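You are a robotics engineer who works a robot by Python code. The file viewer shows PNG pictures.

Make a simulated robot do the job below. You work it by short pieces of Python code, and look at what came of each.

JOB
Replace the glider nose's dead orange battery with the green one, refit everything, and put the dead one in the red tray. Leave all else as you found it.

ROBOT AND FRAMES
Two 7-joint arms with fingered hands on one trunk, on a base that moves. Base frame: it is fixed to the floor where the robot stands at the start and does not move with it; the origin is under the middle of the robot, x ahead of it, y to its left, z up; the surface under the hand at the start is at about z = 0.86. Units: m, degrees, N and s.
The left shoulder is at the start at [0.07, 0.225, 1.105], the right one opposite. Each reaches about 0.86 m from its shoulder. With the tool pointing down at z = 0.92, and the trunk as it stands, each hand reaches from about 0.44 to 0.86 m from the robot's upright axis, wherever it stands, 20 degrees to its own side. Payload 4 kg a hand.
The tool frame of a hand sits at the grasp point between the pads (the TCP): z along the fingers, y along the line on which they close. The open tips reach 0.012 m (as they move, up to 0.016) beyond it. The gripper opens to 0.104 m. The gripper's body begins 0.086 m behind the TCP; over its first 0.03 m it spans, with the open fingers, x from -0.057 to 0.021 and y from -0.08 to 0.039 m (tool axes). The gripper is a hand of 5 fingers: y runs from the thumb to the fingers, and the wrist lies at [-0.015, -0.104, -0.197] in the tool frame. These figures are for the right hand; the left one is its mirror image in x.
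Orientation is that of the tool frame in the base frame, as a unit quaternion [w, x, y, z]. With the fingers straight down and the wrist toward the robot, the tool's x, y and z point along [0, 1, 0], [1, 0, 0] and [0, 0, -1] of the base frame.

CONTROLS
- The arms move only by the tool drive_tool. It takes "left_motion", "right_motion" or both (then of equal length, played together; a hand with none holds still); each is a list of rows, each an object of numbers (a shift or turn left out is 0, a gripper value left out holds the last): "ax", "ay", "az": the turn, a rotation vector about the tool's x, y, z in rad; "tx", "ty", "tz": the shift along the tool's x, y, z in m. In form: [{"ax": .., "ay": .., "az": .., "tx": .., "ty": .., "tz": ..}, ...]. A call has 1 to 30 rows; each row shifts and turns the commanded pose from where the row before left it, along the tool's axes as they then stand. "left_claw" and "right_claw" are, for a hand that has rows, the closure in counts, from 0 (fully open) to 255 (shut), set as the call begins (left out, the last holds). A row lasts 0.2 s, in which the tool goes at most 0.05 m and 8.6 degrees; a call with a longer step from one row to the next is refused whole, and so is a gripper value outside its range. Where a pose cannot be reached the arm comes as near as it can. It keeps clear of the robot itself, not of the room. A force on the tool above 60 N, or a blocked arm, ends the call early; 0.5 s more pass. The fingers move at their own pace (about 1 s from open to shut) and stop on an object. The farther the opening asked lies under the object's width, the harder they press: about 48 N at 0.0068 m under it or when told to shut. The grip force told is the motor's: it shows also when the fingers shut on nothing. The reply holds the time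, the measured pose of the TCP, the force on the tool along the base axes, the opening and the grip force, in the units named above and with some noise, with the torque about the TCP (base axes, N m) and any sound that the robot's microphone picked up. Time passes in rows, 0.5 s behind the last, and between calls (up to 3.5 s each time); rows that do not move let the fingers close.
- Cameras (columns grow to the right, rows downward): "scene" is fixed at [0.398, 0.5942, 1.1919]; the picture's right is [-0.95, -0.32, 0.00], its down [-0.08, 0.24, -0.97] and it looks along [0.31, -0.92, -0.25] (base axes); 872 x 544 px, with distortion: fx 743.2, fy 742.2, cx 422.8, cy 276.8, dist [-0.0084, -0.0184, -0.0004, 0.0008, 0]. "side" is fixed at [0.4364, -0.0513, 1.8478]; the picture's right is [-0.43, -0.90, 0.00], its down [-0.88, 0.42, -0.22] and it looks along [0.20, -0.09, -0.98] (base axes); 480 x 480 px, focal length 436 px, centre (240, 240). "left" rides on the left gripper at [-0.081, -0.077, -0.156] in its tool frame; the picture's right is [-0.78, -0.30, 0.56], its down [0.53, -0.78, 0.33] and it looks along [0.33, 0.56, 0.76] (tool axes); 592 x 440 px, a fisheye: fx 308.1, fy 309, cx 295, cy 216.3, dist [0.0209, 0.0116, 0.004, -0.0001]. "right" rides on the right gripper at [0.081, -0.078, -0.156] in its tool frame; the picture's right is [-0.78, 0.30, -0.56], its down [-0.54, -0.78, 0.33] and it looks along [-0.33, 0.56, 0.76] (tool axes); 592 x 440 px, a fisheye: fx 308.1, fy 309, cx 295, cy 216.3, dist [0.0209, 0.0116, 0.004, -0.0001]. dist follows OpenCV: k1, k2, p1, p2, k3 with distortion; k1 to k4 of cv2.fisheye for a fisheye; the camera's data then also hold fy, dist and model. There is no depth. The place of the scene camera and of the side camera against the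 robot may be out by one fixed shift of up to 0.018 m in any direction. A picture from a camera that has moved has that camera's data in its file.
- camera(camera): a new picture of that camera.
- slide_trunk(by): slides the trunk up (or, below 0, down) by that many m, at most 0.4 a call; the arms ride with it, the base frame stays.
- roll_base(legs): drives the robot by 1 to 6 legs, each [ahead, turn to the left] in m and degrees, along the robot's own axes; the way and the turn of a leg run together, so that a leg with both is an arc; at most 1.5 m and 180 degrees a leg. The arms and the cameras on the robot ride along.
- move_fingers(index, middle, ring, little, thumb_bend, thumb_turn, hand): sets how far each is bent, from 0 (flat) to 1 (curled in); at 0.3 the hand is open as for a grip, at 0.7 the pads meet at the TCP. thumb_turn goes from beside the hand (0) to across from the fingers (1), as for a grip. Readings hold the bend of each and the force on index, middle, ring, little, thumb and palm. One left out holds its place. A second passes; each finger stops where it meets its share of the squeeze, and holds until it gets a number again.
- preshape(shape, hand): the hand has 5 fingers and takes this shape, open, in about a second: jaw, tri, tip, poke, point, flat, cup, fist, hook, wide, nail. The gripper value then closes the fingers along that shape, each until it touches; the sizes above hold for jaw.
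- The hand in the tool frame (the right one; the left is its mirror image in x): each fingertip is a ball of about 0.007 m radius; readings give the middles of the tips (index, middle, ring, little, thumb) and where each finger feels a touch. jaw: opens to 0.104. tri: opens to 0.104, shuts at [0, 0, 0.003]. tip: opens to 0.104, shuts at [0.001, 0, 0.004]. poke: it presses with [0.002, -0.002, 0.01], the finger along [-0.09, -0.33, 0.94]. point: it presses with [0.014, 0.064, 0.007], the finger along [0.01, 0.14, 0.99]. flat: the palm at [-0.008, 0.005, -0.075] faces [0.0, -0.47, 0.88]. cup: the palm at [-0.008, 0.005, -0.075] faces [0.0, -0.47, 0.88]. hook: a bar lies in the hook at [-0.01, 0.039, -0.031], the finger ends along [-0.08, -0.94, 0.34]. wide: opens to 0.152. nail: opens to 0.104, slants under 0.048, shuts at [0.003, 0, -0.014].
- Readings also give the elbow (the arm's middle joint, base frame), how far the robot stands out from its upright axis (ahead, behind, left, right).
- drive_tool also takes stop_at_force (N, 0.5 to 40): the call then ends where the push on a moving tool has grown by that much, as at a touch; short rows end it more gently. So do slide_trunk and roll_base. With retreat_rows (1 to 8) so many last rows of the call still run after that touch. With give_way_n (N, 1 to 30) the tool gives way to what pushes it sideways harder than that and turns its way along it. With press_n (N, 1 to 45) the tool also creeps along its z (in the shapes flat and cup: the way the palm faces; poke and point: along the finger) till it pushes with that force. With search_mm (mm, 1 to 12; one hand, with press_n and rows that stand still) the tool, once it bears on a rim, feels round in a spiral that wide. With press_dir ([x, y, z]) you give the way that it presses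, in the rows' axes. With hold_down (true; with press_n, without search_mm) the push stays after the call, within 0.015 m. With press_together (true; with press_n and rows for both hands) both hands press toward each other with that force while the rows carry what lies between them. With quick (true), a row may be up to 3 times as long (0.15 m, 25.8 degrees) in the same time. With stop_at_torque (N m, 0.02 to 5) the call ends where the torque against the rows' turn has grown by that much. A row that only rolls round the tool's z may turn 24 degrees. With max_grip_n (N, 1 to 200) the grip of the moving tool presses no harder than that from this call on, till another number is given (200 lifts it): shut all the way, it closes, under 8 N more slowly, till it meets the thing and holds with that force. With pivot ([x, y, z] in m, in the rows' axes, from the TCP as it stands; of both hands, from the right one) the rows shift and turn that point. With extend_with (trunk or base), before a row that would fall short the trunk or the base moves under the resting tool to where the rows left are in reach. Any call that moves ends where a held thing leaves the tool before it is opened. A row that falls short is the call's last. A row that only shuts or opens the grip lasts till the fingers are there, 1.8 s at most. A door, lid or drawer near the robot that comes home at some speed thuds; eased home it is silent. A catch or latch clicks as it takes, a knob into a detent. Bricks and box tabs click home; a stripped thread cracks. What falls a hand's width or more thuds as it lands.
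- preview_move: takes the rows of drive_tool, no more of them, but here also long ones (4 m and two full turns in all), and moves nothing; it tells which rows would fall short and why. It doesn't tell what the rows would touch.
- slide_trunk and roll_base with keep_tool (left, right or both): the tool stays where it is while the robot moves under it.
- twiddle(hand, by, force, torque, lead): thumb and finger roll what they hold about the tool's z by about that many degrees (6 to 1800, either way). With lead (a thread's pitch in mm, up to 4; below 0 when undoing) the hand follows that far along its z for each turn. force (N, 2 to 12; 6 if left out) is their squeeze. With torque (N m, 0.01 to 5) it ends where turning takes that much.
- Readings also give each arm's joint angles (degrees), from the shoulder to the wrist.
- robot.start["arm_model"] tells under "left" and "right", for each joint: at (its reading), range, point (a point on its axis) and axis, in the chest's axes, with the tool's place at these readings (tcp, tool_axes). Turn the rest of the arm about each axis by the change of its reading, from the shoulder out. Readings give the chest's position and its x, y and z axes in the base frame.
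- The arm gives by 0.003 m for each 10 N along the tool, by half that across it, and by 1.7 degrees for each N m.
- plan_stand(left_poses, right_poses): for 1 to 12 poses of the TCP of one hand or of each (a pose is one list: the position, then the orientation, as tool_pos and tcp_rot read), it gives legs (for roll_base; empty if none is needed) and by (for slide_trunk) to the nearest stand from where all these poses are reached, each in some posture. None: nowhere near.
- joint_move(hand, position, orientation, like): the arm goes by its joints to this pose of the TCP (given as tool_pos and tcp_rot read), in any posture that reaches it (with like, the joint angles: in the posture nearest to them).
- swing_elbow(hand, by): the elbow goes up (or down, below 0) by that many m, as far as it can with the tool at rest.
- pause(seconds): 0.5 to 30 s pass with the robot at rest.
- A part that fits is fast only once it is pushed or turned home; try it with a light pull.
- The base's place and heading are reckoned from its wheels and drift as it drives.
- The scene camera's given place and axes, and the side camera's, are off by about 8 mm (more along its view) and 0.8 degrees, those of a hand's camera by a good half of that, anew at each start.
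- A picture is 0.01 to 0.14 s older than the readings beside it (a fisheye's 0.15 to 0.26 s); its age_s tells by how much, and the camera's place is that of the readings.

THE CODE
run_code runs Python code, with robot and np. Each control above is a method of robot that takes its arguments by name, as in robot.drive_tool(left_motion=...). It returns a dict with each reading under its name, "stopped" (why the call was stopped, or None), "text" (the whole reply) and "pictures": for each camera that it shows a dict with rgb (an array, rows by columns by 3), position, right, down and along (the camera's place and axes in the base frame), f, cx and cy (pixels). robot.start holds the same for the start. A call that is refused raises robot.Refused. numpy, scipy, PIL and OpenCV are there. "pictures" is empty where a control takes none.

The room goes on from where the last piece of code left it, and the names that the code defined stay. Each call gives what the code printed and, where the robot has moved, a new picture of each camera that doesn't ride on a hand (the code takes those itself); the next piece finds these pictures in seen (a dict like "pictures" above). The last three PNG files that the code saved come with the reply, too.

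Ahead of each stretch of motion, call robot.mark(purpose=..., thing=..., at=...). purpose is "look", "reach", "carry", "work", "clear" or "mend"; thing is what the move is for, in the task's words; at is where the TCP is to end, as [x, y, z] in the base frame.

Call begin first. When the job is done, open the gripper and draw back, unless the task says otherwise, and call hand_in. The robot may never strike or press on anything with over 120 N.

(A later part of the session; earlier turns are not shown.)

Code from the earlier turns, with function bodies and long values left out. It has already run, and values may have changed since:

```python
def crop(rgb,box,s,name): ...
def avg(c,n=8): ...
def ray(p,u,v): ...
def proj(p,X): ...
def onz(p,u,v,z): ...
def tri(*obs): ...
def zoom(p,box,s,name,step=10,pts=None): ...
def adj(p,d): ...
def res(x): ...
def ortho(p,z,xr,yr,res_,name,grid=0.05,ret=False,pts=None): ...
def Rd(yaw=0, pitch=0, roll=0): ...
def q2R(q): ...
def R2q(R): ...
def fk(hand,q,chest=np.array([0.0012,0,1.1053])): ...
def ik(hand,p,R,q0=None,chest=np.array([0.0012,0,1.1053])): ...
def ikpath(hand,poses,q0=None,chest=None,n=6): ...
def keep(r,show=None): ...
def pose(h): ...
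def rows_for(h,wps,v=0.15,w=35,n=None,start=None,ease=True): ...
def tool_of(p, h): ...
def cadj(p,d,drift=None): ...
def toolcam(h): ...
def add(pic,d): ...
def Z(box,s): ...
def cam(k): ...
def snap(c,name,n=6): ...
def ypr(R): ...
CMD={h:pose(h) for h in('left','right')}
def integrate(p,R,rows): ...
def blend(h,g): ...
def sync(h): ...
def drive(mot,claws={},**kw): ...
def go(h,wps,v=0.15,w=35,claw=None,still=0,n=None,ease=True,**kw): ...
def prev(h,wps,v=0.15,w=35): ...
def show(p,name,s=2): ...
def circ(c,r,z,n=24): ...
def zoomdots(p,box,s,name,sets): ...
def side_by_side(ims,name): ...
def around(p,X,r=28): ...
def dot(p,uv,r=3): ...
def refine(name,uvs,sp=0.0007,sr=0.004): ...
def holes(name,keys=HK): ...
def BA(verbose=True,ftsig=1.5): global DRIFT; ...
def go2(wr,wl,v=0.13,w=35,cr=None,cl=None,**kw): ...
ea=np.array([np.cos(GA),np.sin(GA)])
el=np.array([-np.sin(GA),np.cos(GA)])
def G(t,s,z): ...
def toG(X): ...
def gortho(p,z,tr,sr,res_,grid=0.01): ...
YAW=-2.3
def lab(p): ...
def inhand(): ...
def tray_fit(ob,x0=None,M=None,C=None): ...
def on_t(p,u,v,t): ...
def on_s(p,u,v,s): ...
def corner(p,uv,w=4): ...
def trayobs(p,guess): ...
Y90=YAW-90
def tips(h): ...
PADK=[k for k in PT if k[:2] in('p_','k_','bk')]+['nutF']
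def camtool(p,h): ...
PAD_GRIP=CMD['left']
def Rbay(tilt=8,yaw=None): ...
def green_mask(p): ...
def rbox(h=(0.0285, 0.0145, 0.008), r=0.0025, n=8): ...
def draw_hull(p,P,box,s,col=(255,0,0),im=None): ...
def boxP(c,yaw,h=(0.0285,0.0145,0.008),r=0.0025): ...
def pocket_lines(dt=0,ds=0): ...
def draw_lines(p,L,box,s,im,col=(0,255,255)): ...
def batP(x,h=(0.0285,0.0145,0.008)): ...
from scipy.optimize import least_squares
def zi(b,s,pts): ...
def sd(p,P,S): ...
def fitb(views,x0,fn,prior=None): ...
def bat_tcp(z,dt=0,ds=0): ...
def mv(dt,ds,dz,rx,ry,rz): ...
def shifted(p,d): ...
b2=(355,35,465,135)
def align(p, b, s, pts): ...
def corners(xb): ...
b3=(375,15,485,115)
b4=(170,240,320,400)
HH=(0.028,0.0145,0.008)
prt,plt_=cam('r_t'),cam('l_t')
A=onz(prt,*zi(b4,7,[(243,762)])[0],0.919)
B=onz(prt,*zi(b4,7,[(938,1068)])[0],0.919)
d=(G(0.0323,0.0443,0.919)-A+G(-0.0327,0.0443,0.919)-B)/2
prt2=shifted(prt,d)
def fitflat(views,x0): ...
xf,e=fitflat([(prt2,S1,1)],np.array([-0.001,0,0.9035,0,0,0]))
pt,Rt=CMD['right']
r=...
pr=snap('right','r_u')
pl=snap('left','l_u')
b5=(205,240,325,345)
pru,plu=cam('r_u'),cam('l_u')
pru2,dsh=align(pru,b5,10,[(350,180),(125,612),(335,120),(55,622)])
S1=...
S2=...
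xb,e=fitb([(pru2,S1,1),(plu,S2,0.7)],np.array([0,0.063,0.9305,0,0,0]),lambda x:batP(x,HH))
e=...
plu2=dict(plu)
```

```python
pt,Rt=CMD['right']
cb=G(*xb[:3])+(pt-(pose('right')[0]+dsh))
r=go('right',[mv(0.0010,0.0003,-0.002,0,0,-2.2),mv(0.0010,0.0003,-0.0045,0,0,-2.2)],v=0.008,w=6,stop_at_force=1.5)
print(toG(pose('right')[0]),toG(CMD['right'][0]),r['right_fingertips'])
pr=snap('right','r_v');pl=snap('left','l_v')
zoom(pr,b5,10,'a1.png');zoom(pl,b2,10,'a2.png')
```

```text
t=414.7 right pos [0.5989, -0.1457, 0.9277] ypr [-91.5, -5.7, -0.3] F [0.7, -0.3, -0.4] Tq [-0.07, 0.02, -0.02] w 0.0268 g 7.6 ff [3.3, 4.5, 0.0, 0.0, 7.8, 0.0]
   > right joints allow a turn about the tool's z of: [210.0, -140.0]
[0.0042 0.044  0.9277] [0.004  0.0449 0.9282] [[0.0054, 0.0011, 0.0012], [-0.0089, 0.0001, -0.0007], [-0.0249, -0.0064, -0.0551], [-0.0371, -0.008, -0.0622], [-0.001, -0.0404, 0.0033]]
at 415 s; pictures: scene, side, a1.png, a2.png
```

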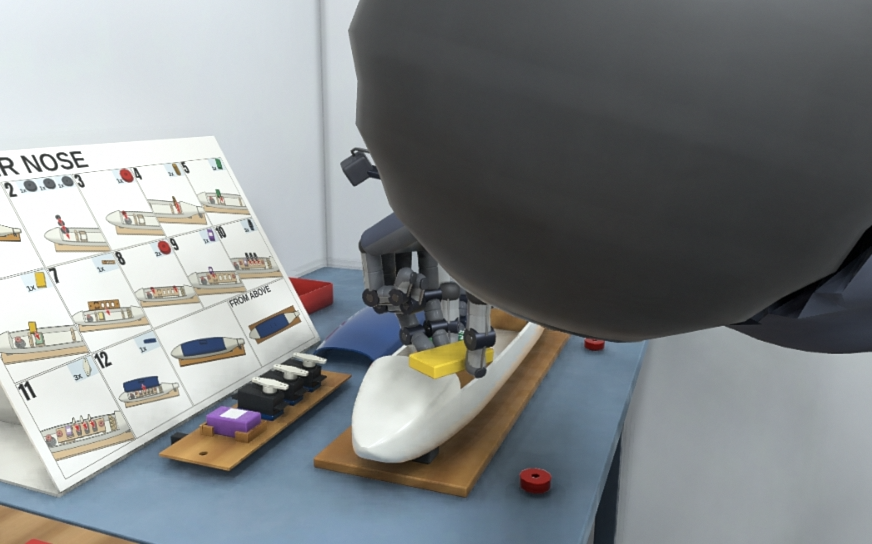

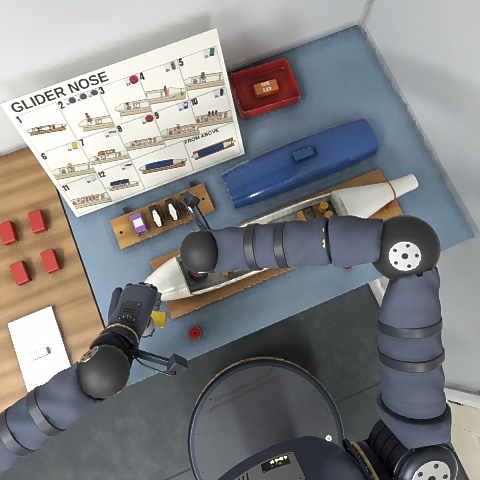

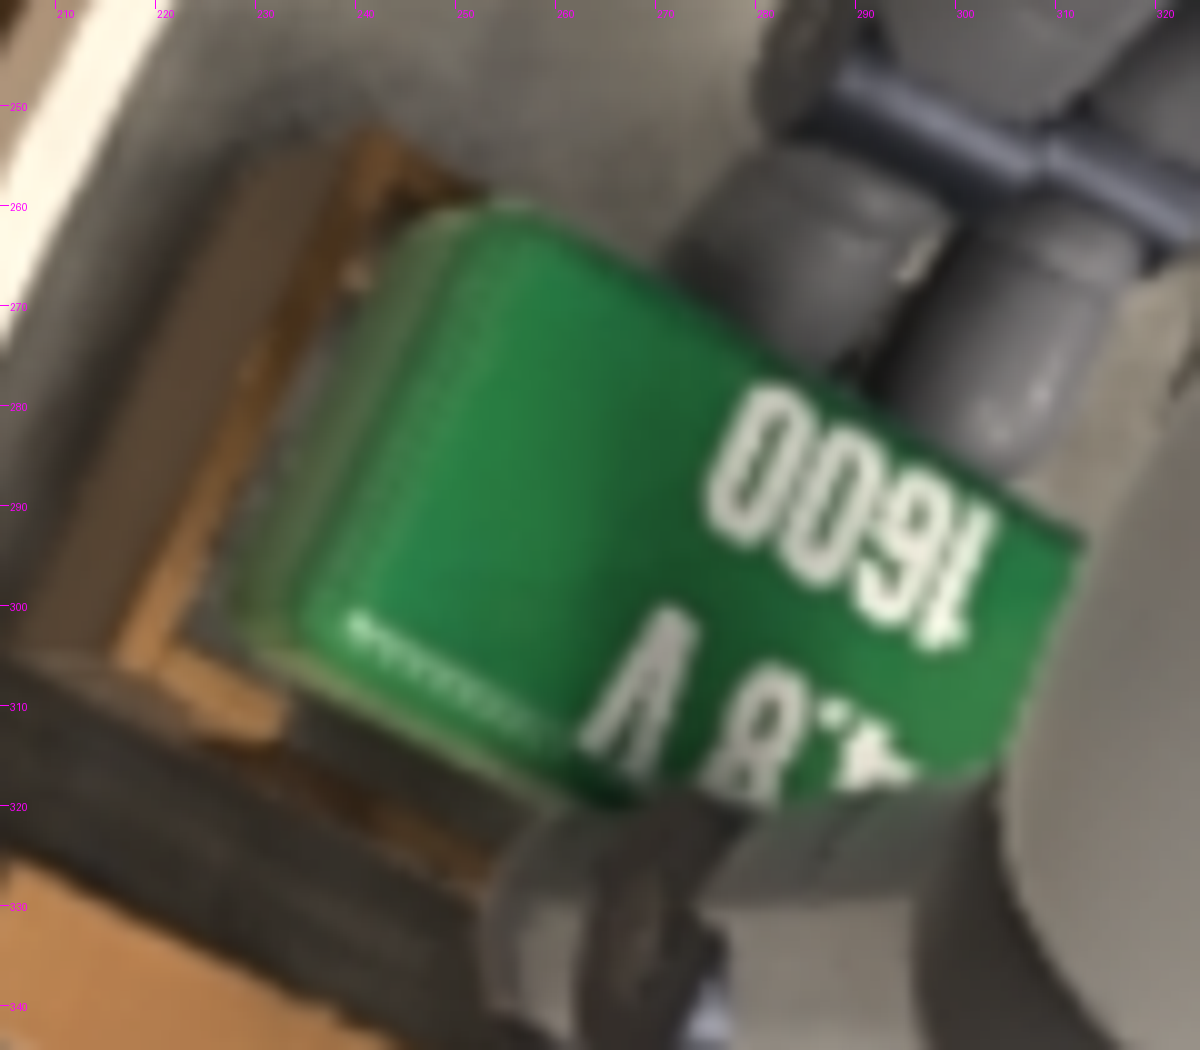

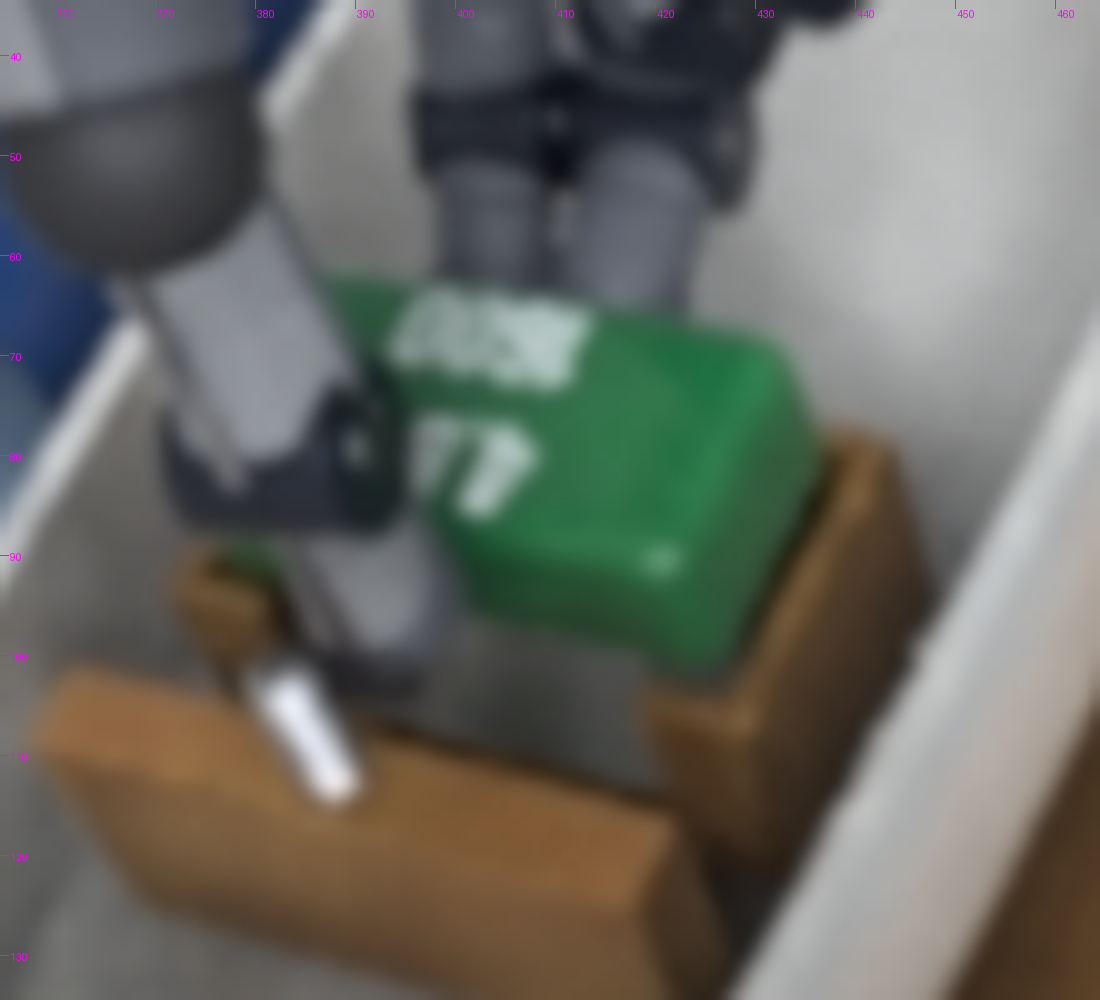

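```python
prv,plv=cam('r_v'),cam('l_v')
prv2,dsh=align(prv,b5,10,[(398,182),(178,640),(382,122),(108,655)])
S2=zi(b2,10,[(340,275),(500,293),(690,320),(770,342),(800,390),(823,450),(780,550),(735,650),(700,672),(600,645),(480,620),(270,580),(230,570)])+[2.4,-0.2]
xb,e=fitb([(prv2,S1,1),(plv,S2,0.7)],np.array([0,0.063,0.928,0,0,0]),lambda x:batP(x,HH));corners(xb);print(e)
for z in(0.926,0.927,0.928):
  for vs in([(prv2,S1,1)],[(plv,S2,1)]):
    x,e=fitflat(vs,np.array([0,0.063,z,0,0,0]));print(z,np.round(x[[0,1,5]],4),round(e,2))
```

```text
shift t,s -0.0012 -0.0008
[6.000e-04 6.320e-02 9.278e-01] [-0.2 -0.6  0.7] width axis [-0.7 57.3 -0.2]
   [[0.0289, 0.049, 0.9201], [0.0285, 0.078, 0.92]]
   [[-0.0271, 0.0484, 0.9196], [-0.0275, 0.0774, 0.9194]]
0.4293403706544199
0.926 [ 0.0002  0.063  -0.19  ] 0.48
0.926 [9.0000e-04 6.1600e-02 1.7128e+00] 0.44
0.927 [ 0.0005  0.0633 -0.278 ] 0.44
0.927 [4.0000e-04 6.2300e-02 1.6415e+00] 0.43
0.928 [ 0.0008  0.0635 -0.3571] 0.41
0.928 [-2.0000e-04  6.3100e-02  1.5872e+00] 0.42
at 415 s; pictures: none, as the robot has not moved
```

```python
pt,Rt=CMD['right']
cb=G(*xb[:3])+(pt-(pose('right')[0]+dsh))
r=go('right',[mv(-0.0006,-0.0001,-0.001,0,0,-0.3),mv(-0.0006,-0.0001,-0.006,0,0,-0.3)],v=0.008,w=6,stop_at_force=1.8)
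print(toG(pose('right')[0]),r['right_fingertips'])
pr=snap('right','r_w');pl=snap('left','l_w')
zoom(pr,b5,10,'a1.png');zoom(pl,b2,10,'a2.png')
```

```text
STOPPED: stopped in row 5 (right hand): the force on the tool changed by as much as was asked; the commanded pose now lies on the row's line, as far along as the tool got
t=416.6 right pos [0.5984, -0.1456, 0.9231] ypr [-91.5, -5.7, -0.3] F [2.2, 0.6, 0.2] Tq [0.03, -0.02, 0.03] w 0.0267 g 7.8 ff [3.2, 4.2, 0.1, 0.0, 7.9, 0.0]
   > right joints allow a turn about the tool's z of: [210.0, -130.0]
   > stopped in row 5 (right hand): the force on the tool changed by as much as was asked; the commanded pose now lies on the row's line, as far along as the tool got
[0.0037 0.0441 0.9231] [[0.0054, 0.0011, 0.0012], [-0.0089, 0.0001, -0.0007], [-0.0249, -0.0064, -0.0551], [-0.0371, -0.008, -0.0622], [-0.001, -0.0404, 0.0033]]
at 417 s; pictures: scene, side, a1.png, a2.png
```

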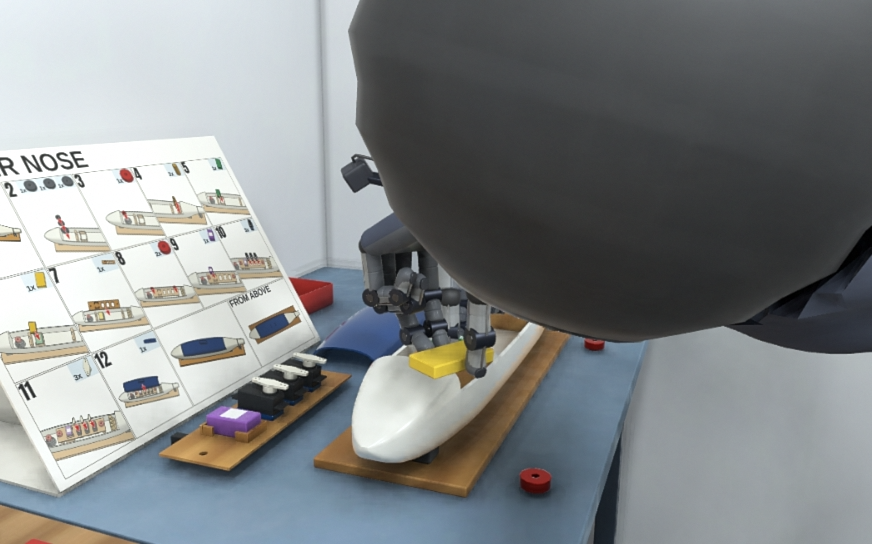

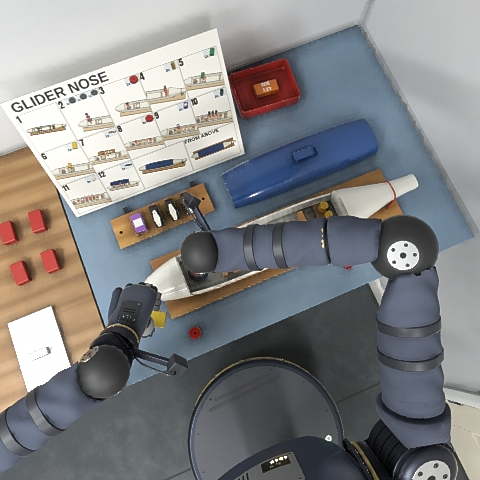

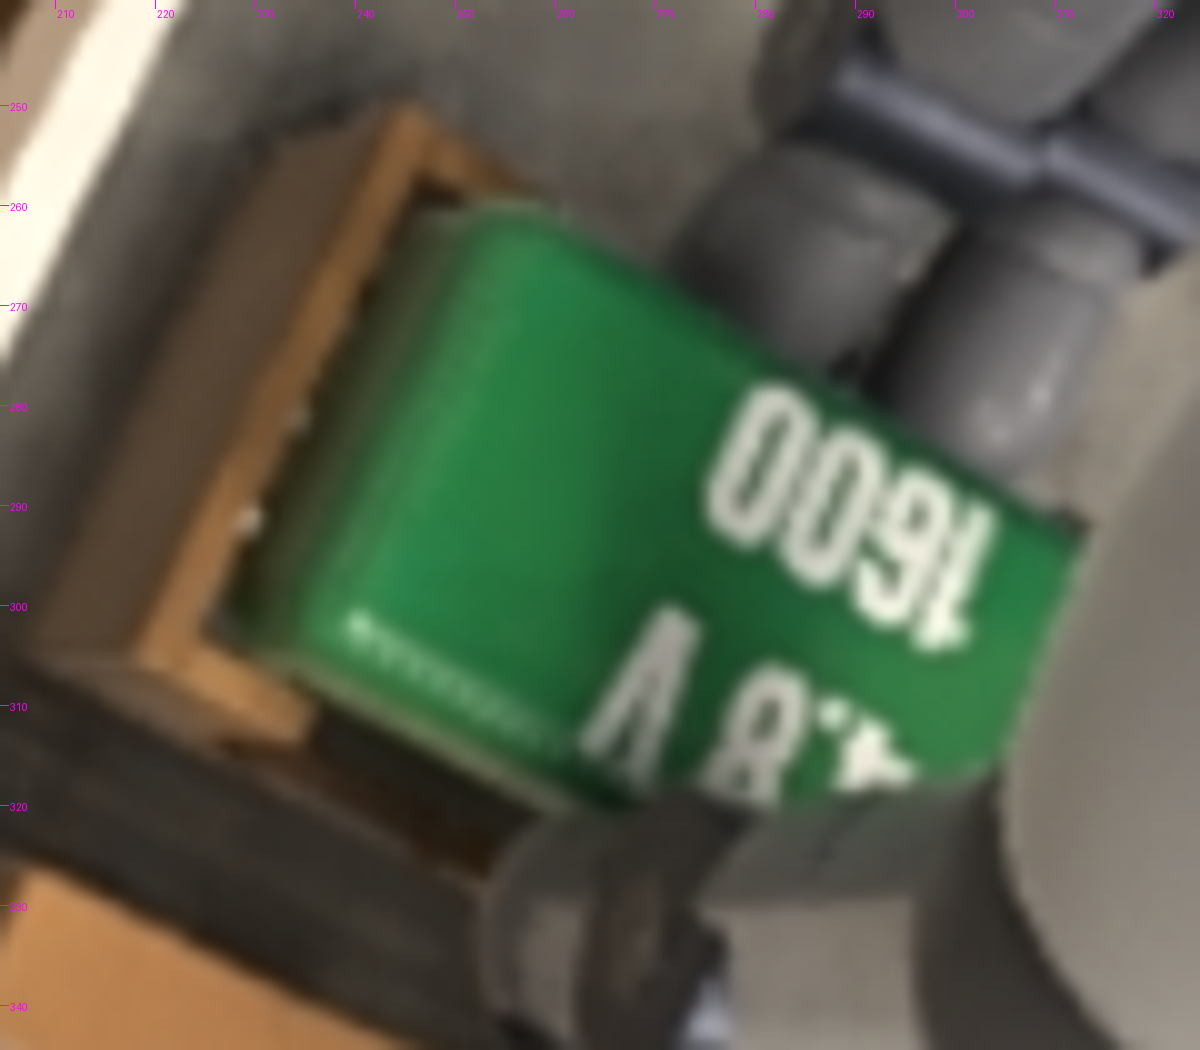

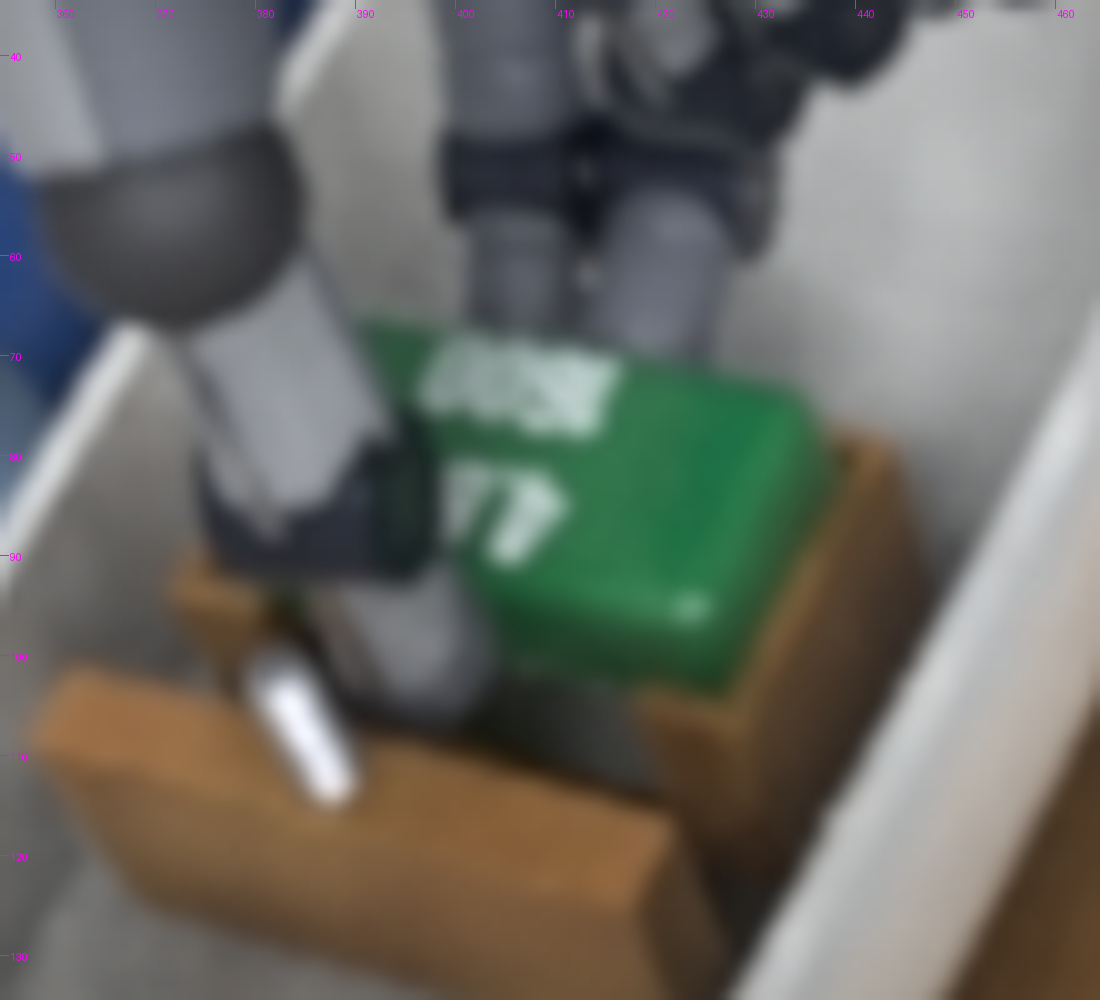

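```python
pt,Rt=CMD['right'];cb=pt.copy()
r=go('right',[mv(0.0010,0,-0.001,0,0,0),mv(0.0012,0,-0.010,0,0,0),mv(0.0012,0,-0.0205,0,0,0)],v=0.012,w=6,stop_at_force=4)
print(toG(pose('right')[0]),r['right_fingertips'])
pr=snap('right','r_x');pl=snap('left','l_x')
zoom(pr,b5,10,'a1.png');zoom(pl,b2,10,'a2.png')
```

```text
STOPPED: stopped in row 10 (right hand): the force on the tool changed by as much as was asked; the commanded pose now lies on the row's line, as far along as the tool got
t=419.1 right pos [0.5981, -0.146, 0.908] ypr [-91.7, -5.6, 0.0] F [-0.8, 0.4, 1.5] Tq [0.0, 0.02, 0.0] w 0.026 g 10.9 ff [6.3, 5.1, 0.0, 0.0, 10.3, 0.0]
   > right joints allow a turn about the tool's z of: [210.0, -130.0]
   > stopped in row 10 (right hand): the force on the tool changed by as much as was asked; the commanded pose now lies on the row's line, as far along as the tool got
[0.0034 0.0437 0.908 ] [[0.006, -0.0002, 0.0014], [-0.0082, 0.0008, -0.0008], [-0.0249, -0.0064, -0.0551], [-0.0371, -0.008, -0.0622], [-0.0018, -0.0391, 0.0046]]
at 419 s; pictures: scene, side, a1.png, a2.png
```

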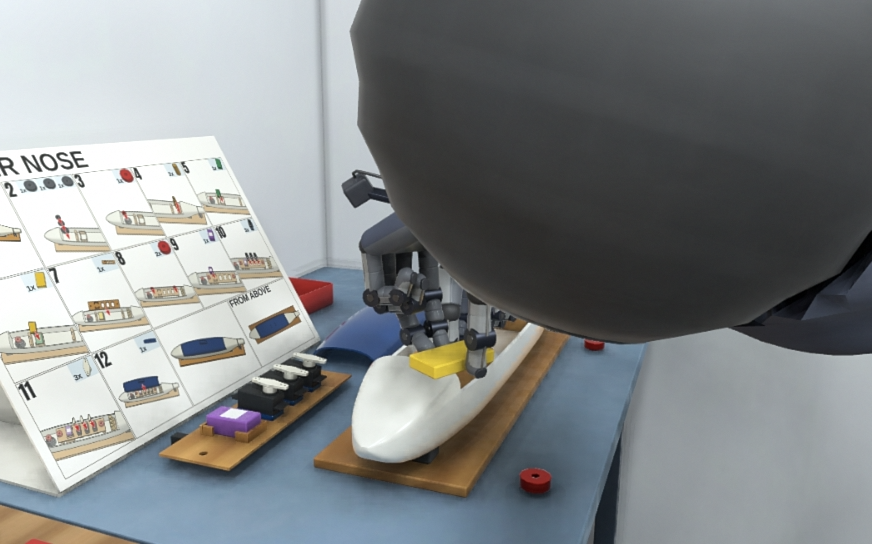

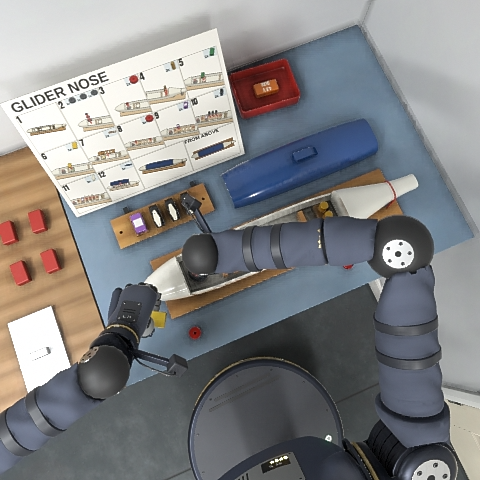

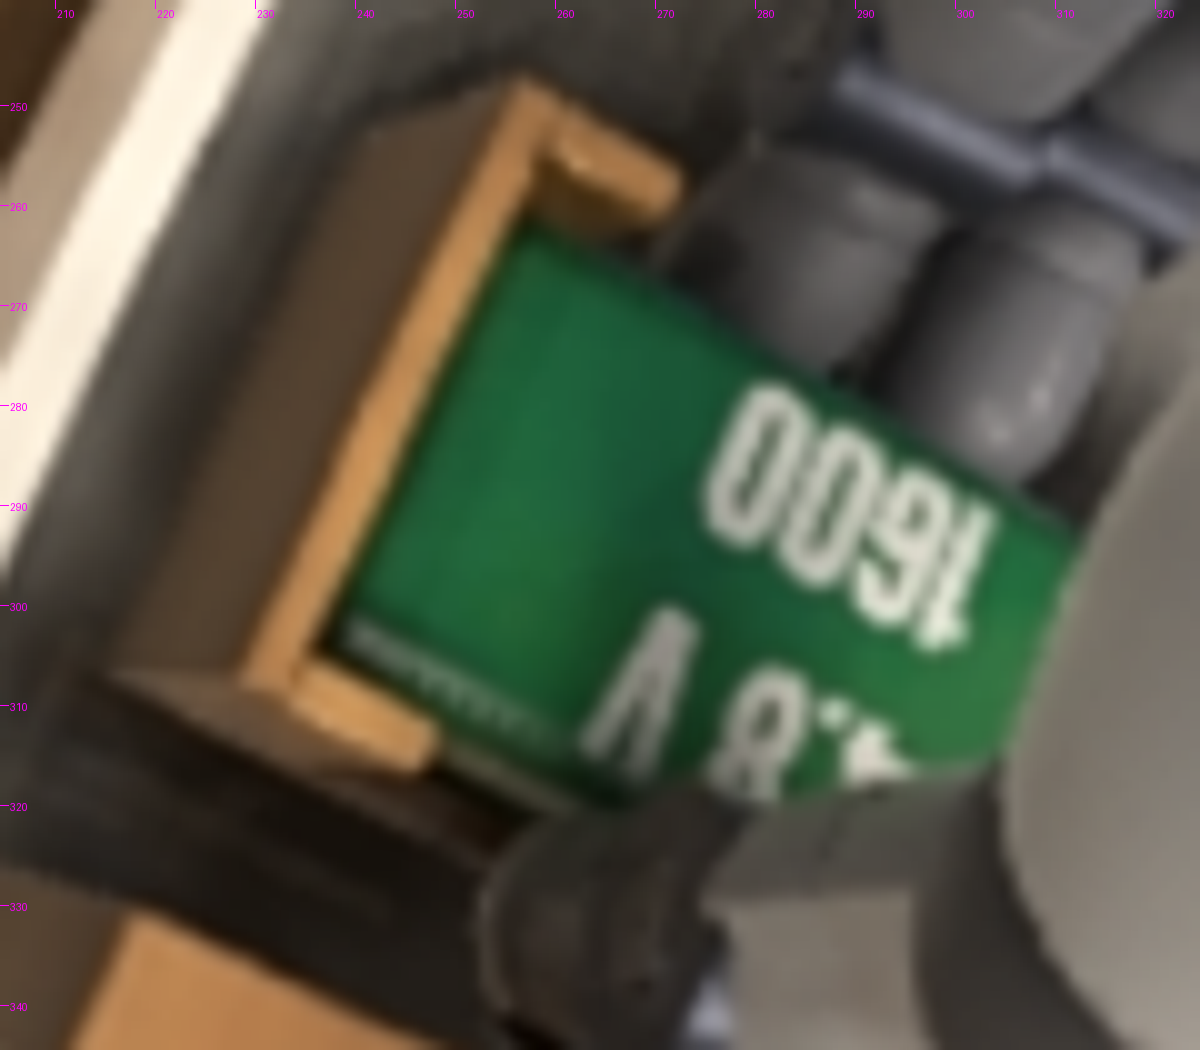

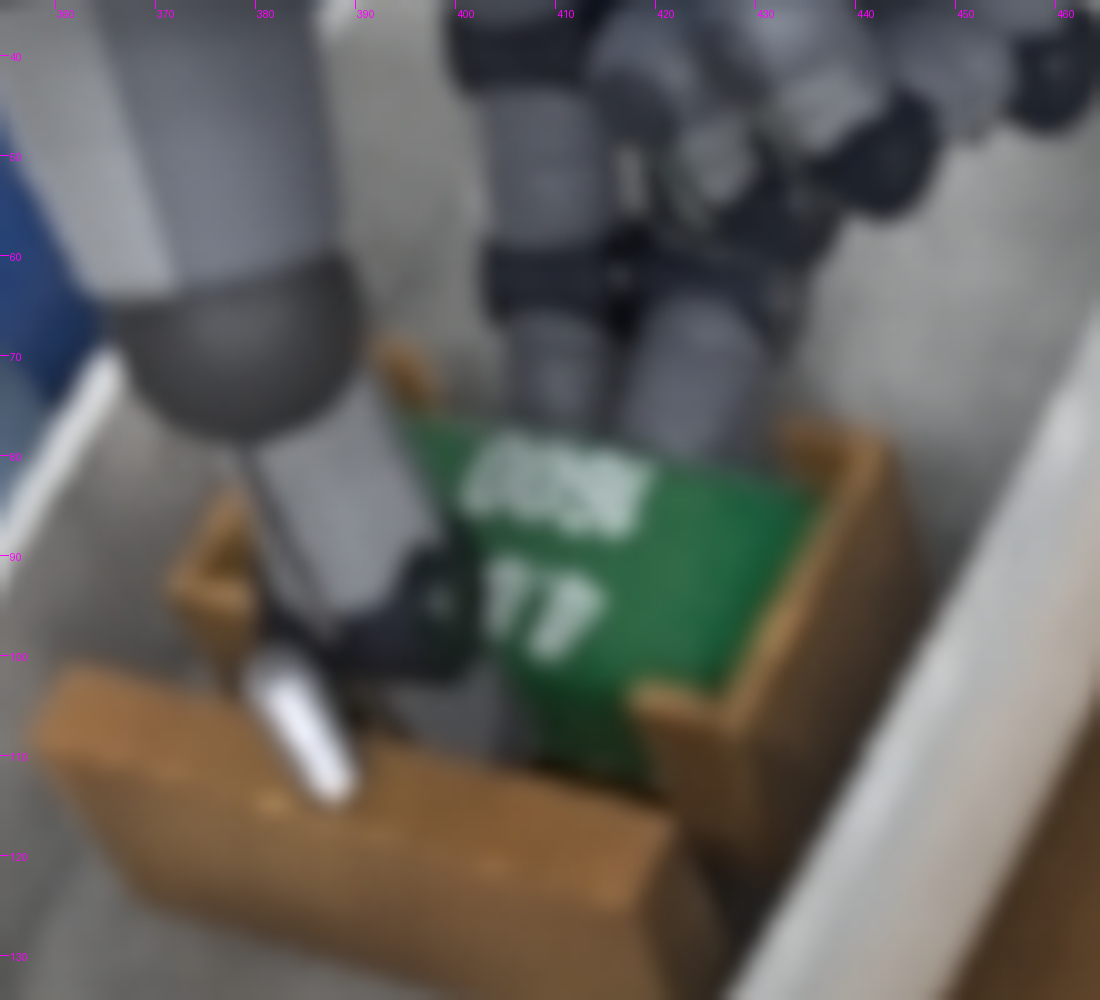

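```python
robot.mark(purpose='clear',thing='green battery in its pocket',at=[0.59,-0.32,1.02])
r=keep(robot.move_fingers(hand='right',index=0.68,middle=0.68,thumb_bend=0.445),'right');print(r['right_fingertips'])
pr=snap('right','r_y');pl=snap('left','l_y')
zoom(pr,b5,10,'a1.png');zoom(pl,b2,10,'a2.png')
```

```text
t=420.2 right pos [0.5992, -0.1478, 0.907] ypr [-91.7, -5.6, 0.0] F [0.7, -2.5, 1.1] Tq [-0.02, 0.0, -0.03] w 0.0412 g 1.8 ff [0.9, 0.0, 0.1, 0.1, 2.7, 0.1]
[[0.0071, 0.0096, 0.0038], [-0.0081, 0.0086, 0.0033], [-0.0249, -0.0064, -0.0551], [-0.0371, -0.008, -0.0622], [-0.0039, -0.0453, 0.0028]]
at 420 s; pictures: scene, side, a1.png, a2.png
```

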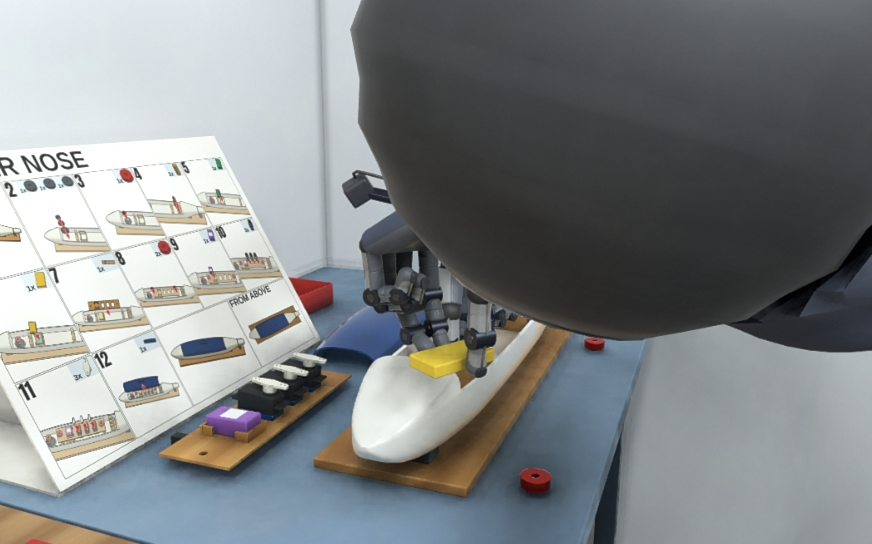

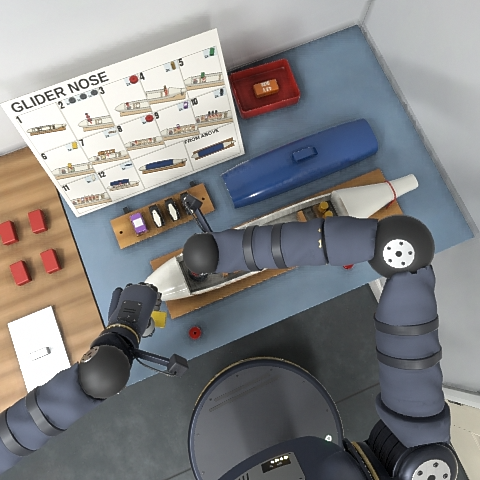

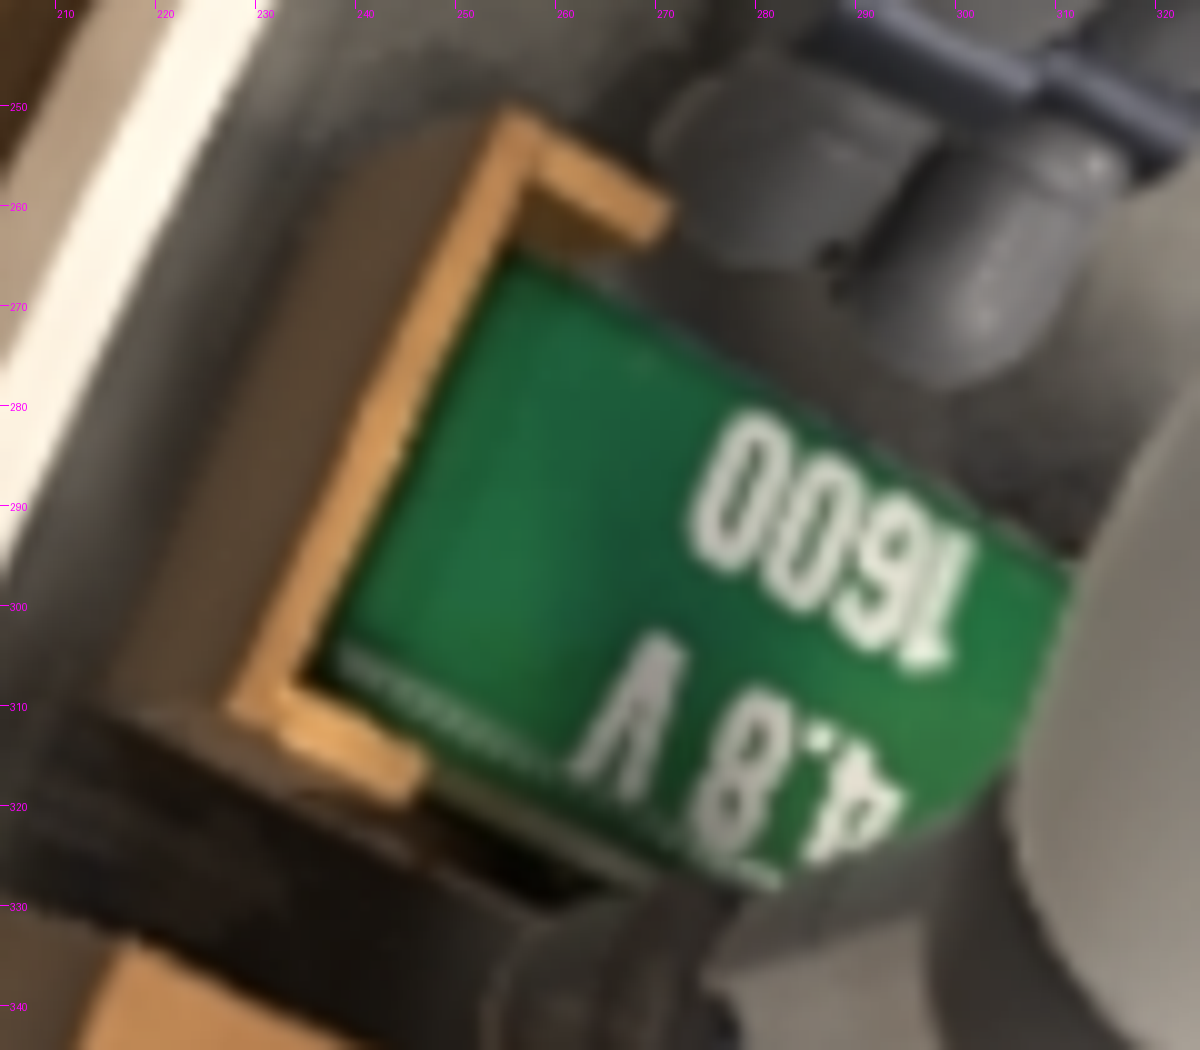

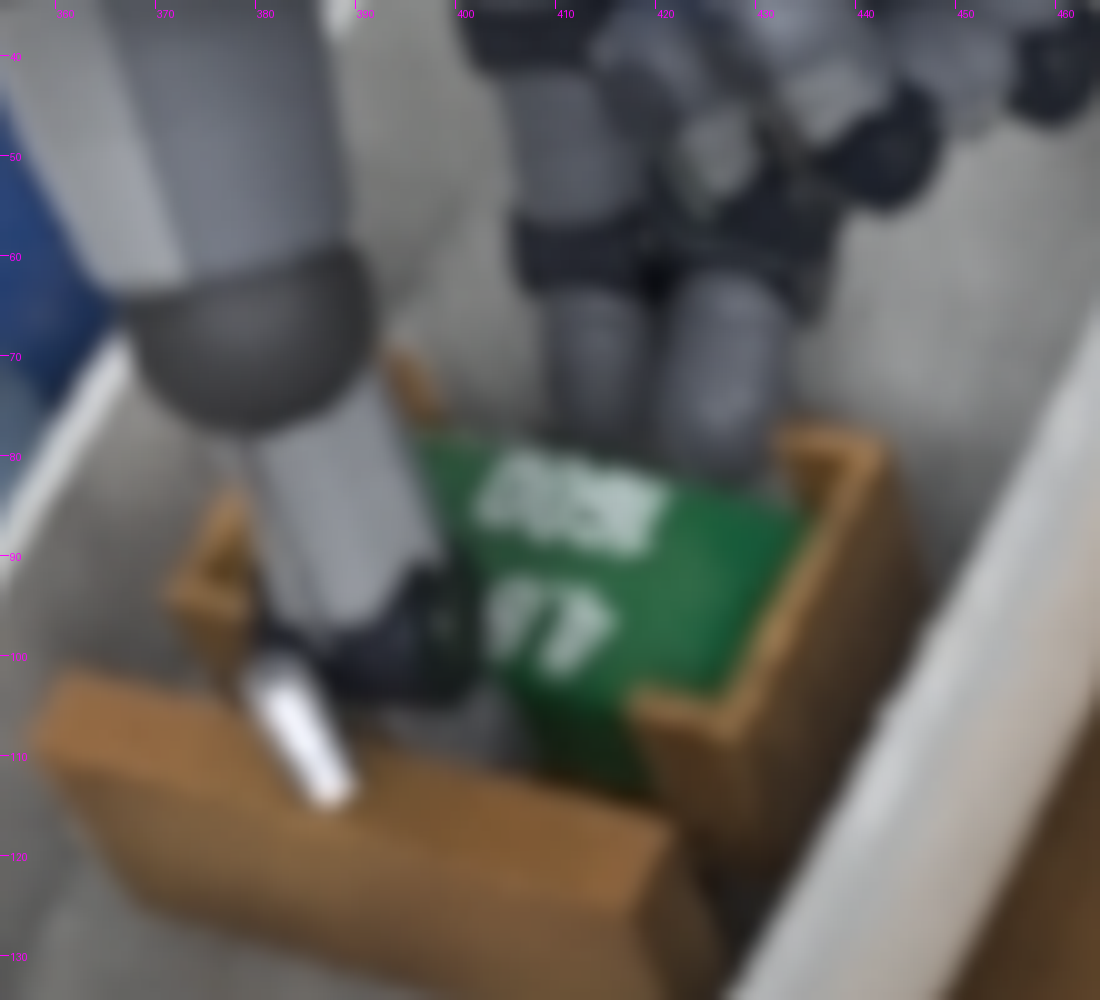

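```python
print(PADK,PAD_GRIP)
sync('right');pt,Rt=CMD['right'];cb=pt.copy()
r=go('right',[mv(0,-0.0028,0.003,0,0,0),mv(0,-0.0035,0.025,0,0,0),mv(0,-0.008,0.05,0,0,0)],v=0.04)
pr=snap('right','r_z');pl=snap('left','l_z')
zoom(pr,(170,230,330,380),7,'a1.png');zoom(pl,b2,10,'a2.png')
```

```text
['p_ff', 'p_rf', 'p_rn', 'p_fn', 'k_ff', 'k_rn', 'k_fn', 'bk_ff', 'bk_rf', 'bk_rn', 'bk_fn', 'nutF'] (array([ 0.59385806, -0.14473184,  0.920712  ]), array([[ 9.99197153e-01, -4.00464328e-02, -1.15453682e-03],
       [-4.00464328e-02, -9.99197820e-01,  2.31268243e-05],
       [-1.15453682e-03,  2.31268243e-05, -9.99999333e-01]]))
STOPPED: stopped in row 3 (right hand): the held thing left the tool; the commanded pose is now the measured one
t=421.1 right pos [0.5993, -0.1488, 0.9105] ypr [-91.8, -5.6, 0.0] F [-0.2, -1.3, 1.2] Tq [0.04, -0.01, 0.05] w 0.042 g 0.2 ff [0.1, 0.0, 0.0, 0.0, 1.3, 0.1]
   > right joints allow a turn about the tool's z of: [210.0, -130.0]
   > stopped in row 3 (right hand): the held thing left the tool; the commanded pose is now the measured one
at 421 s; pictures: scene, side, a1.png, a2.png
```

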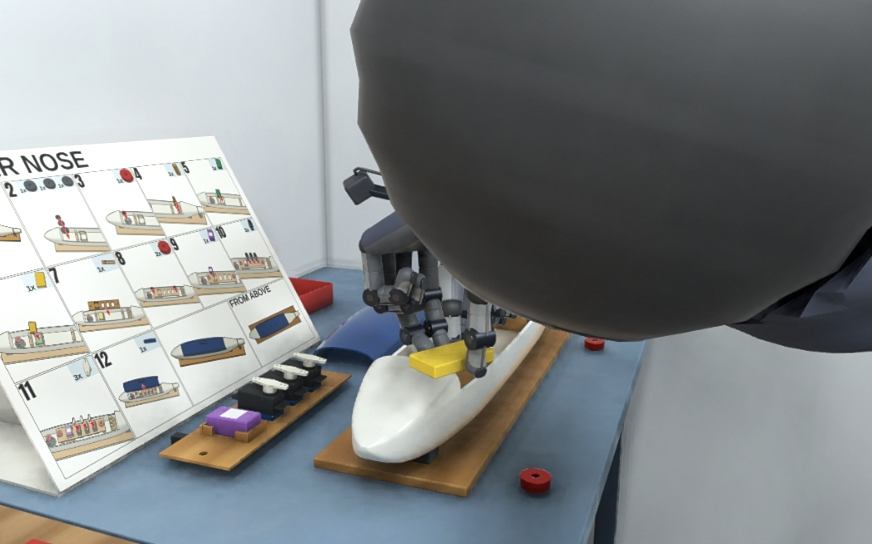

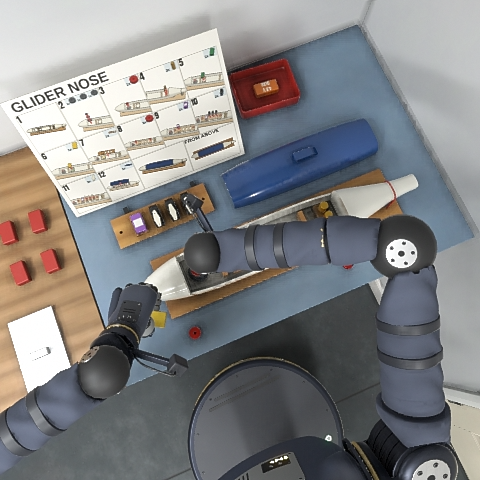

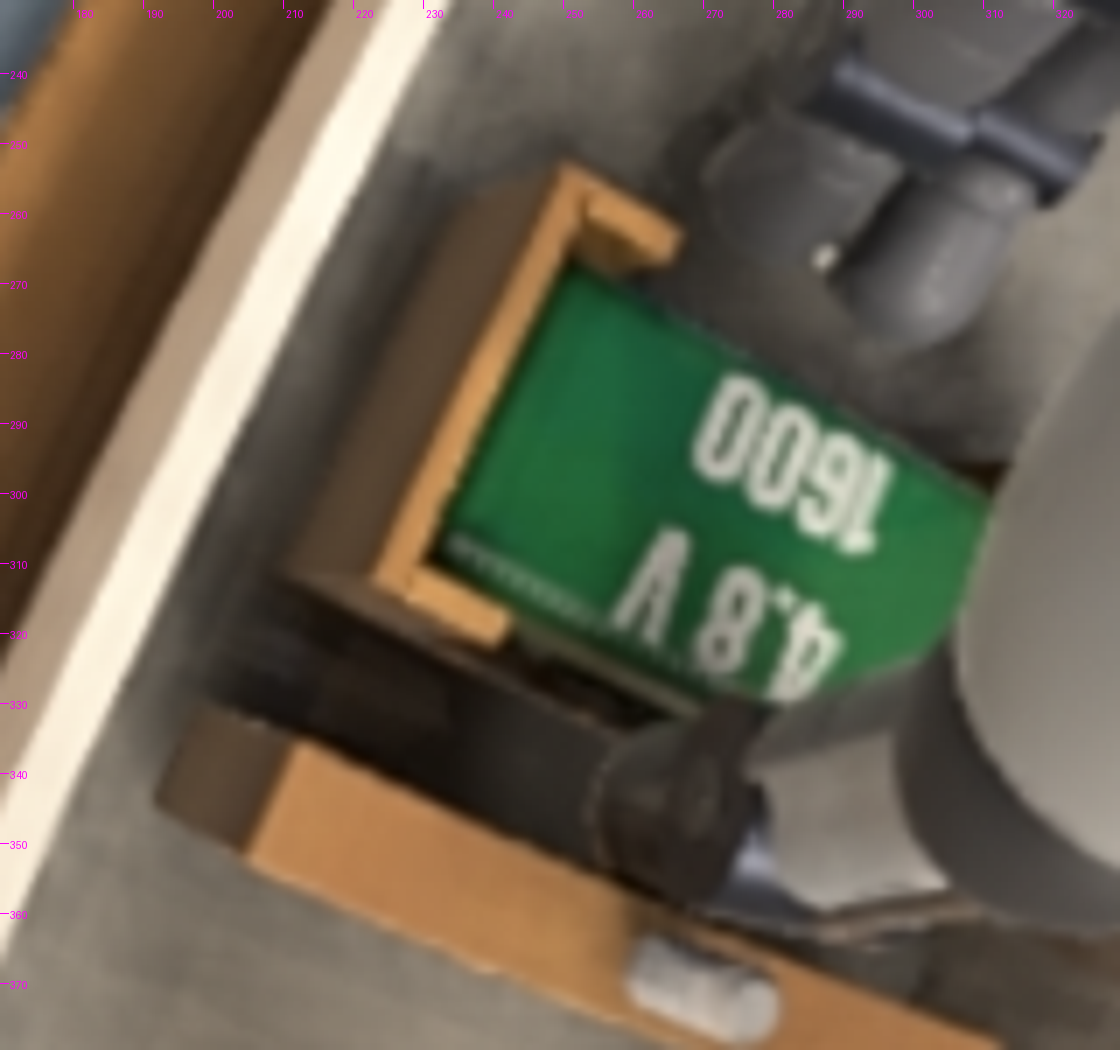

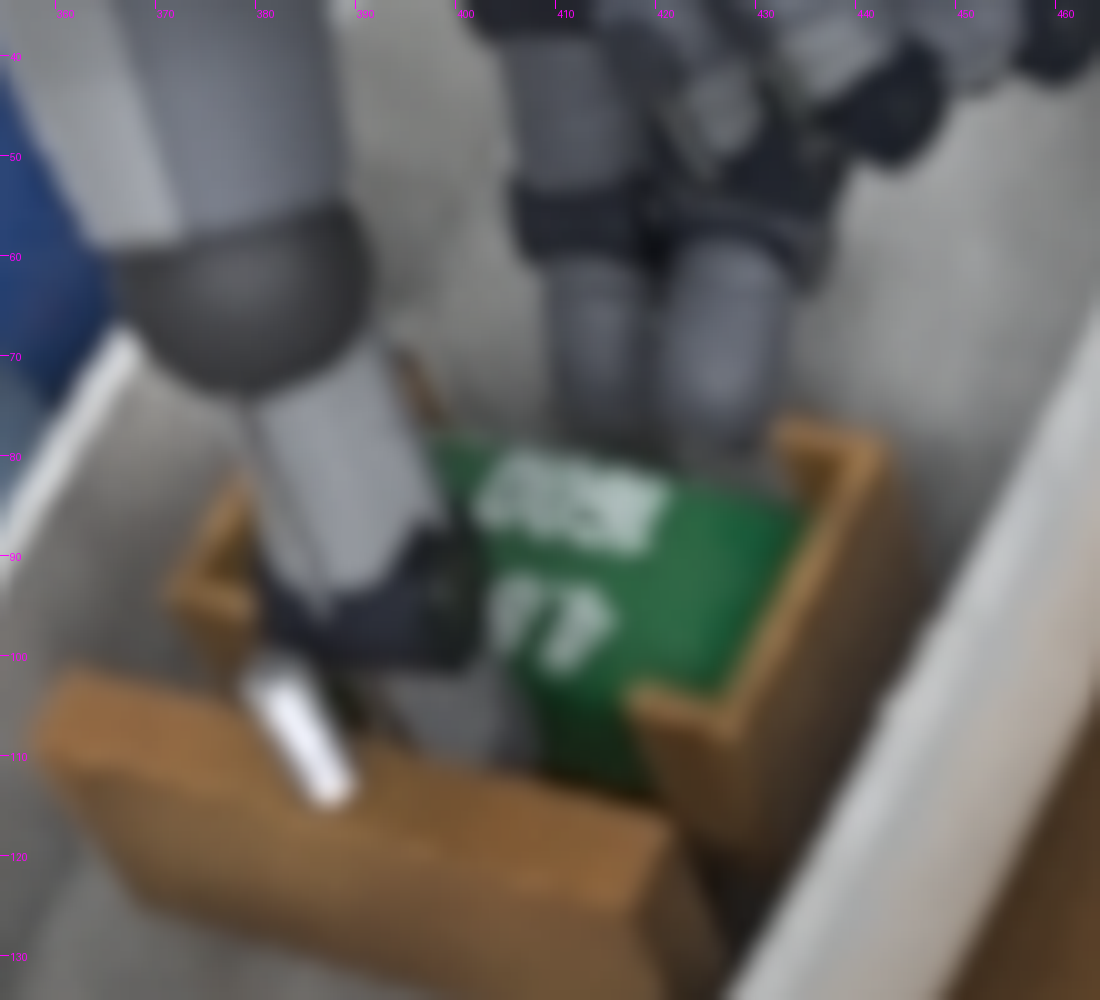

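```python
pt,Rt=CMD['right'];cb=pt.copy()
r=go('right',[mv(0,-0.0022,0.003,0,0,0),mv(0,-0.003,0.022,0,0,0),mv(0,-0.010,0.05,0,0,0)],v=0.045)
if not r['stopped']:
    robot.mark(purpose='carry',thing='yellow pad back onto the battery',at=[float(x) for x in G(-0.001,0.0444,0.945)])
    wr=[(G(0,-0.04,1.005),Rbay(2,-65)),((0.60,-0.32,1.02),Rd(YAW))]
    wl=[((0.570,0.02,0.992),Rd(-45)),(G(-0.002,0.065,0.982),Rd(-86)),(G(-0.001,0.0444,0.950),Rd(Y90))]
    r=go2(wr,wl,v=0.11,w=30)
    print(toG(pose('left')[0]),r['left_fingertips'],r['left_elbow'])
    pr=snap('right','r_aa');pl=snap('left','l_aa');pc=snap('scene','c_aa')
    zoom(pr,(10,120,130,240),8,'a1.png');zoom(pl,(250,220,430,380),6,'a2.png');zoom(pc,(400,290,520,390),9,'a3.png')
```

```text
t=422.9 right pos [0.5968, -0.1578, 0.9585] ypr [-91.8, -5.6, 0.0] F [1.0, -0.3, 0.2] Tq [-0.01, 0.02, -0.01] w 0.045 g 0.0 ff [0.0, 0.0, 0.1, 0.0, 0.0, 0.0]
   > right joints allow a turn about the tool's z of: [210.0, -130.0]
t=426.6 right pos [0.6014, -0.3207, 1.0206] ypr [-2.3, -0.2, 0.2] F [0.3, -0.5, 0.2] Tq [0.01, -0.01, -0.01] w 0.045 g 0.0 ff [0.0, 0.0, 0.0, 0.0, 0.0, 0.0]
   > left joints allow a turn about the tool's z of: [60.0, -130.0]
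   > right joints allow a turn about the tool's z of: [320.0, -30.0]
t=426.6 left pos [0.593, -0.1466, 0.9498] ypr [-92.3, 0.2, -0.1] F [0.5, 0.2, 0.0] Tq [0.02, -0.03, -0.01] w 0.0274 g 2.1 ff [1.1, 0.8, 0.0, 0.0, 2.0, 0.0]
   > left joints allow a turn about the tool's z of: [60.0, -130.0]
   > right joints allow a turn about the tool's z of: [320.0, -30.0]
[-0.0017  0.0429  0.9498] [[-0.0059, 0.0032, 0.0024], [0.0101, 0.0032, -0.0002], [0.0246, -0.0068, -0.0557], [0.0368, -0.0078, -0.0623], [-0.0021, -0.0391, 0.0037]] [0.4881, 0.2418, 1.1143]
at 427 s; pictures: scene, side, a1.png, a2.png, a3.png
```

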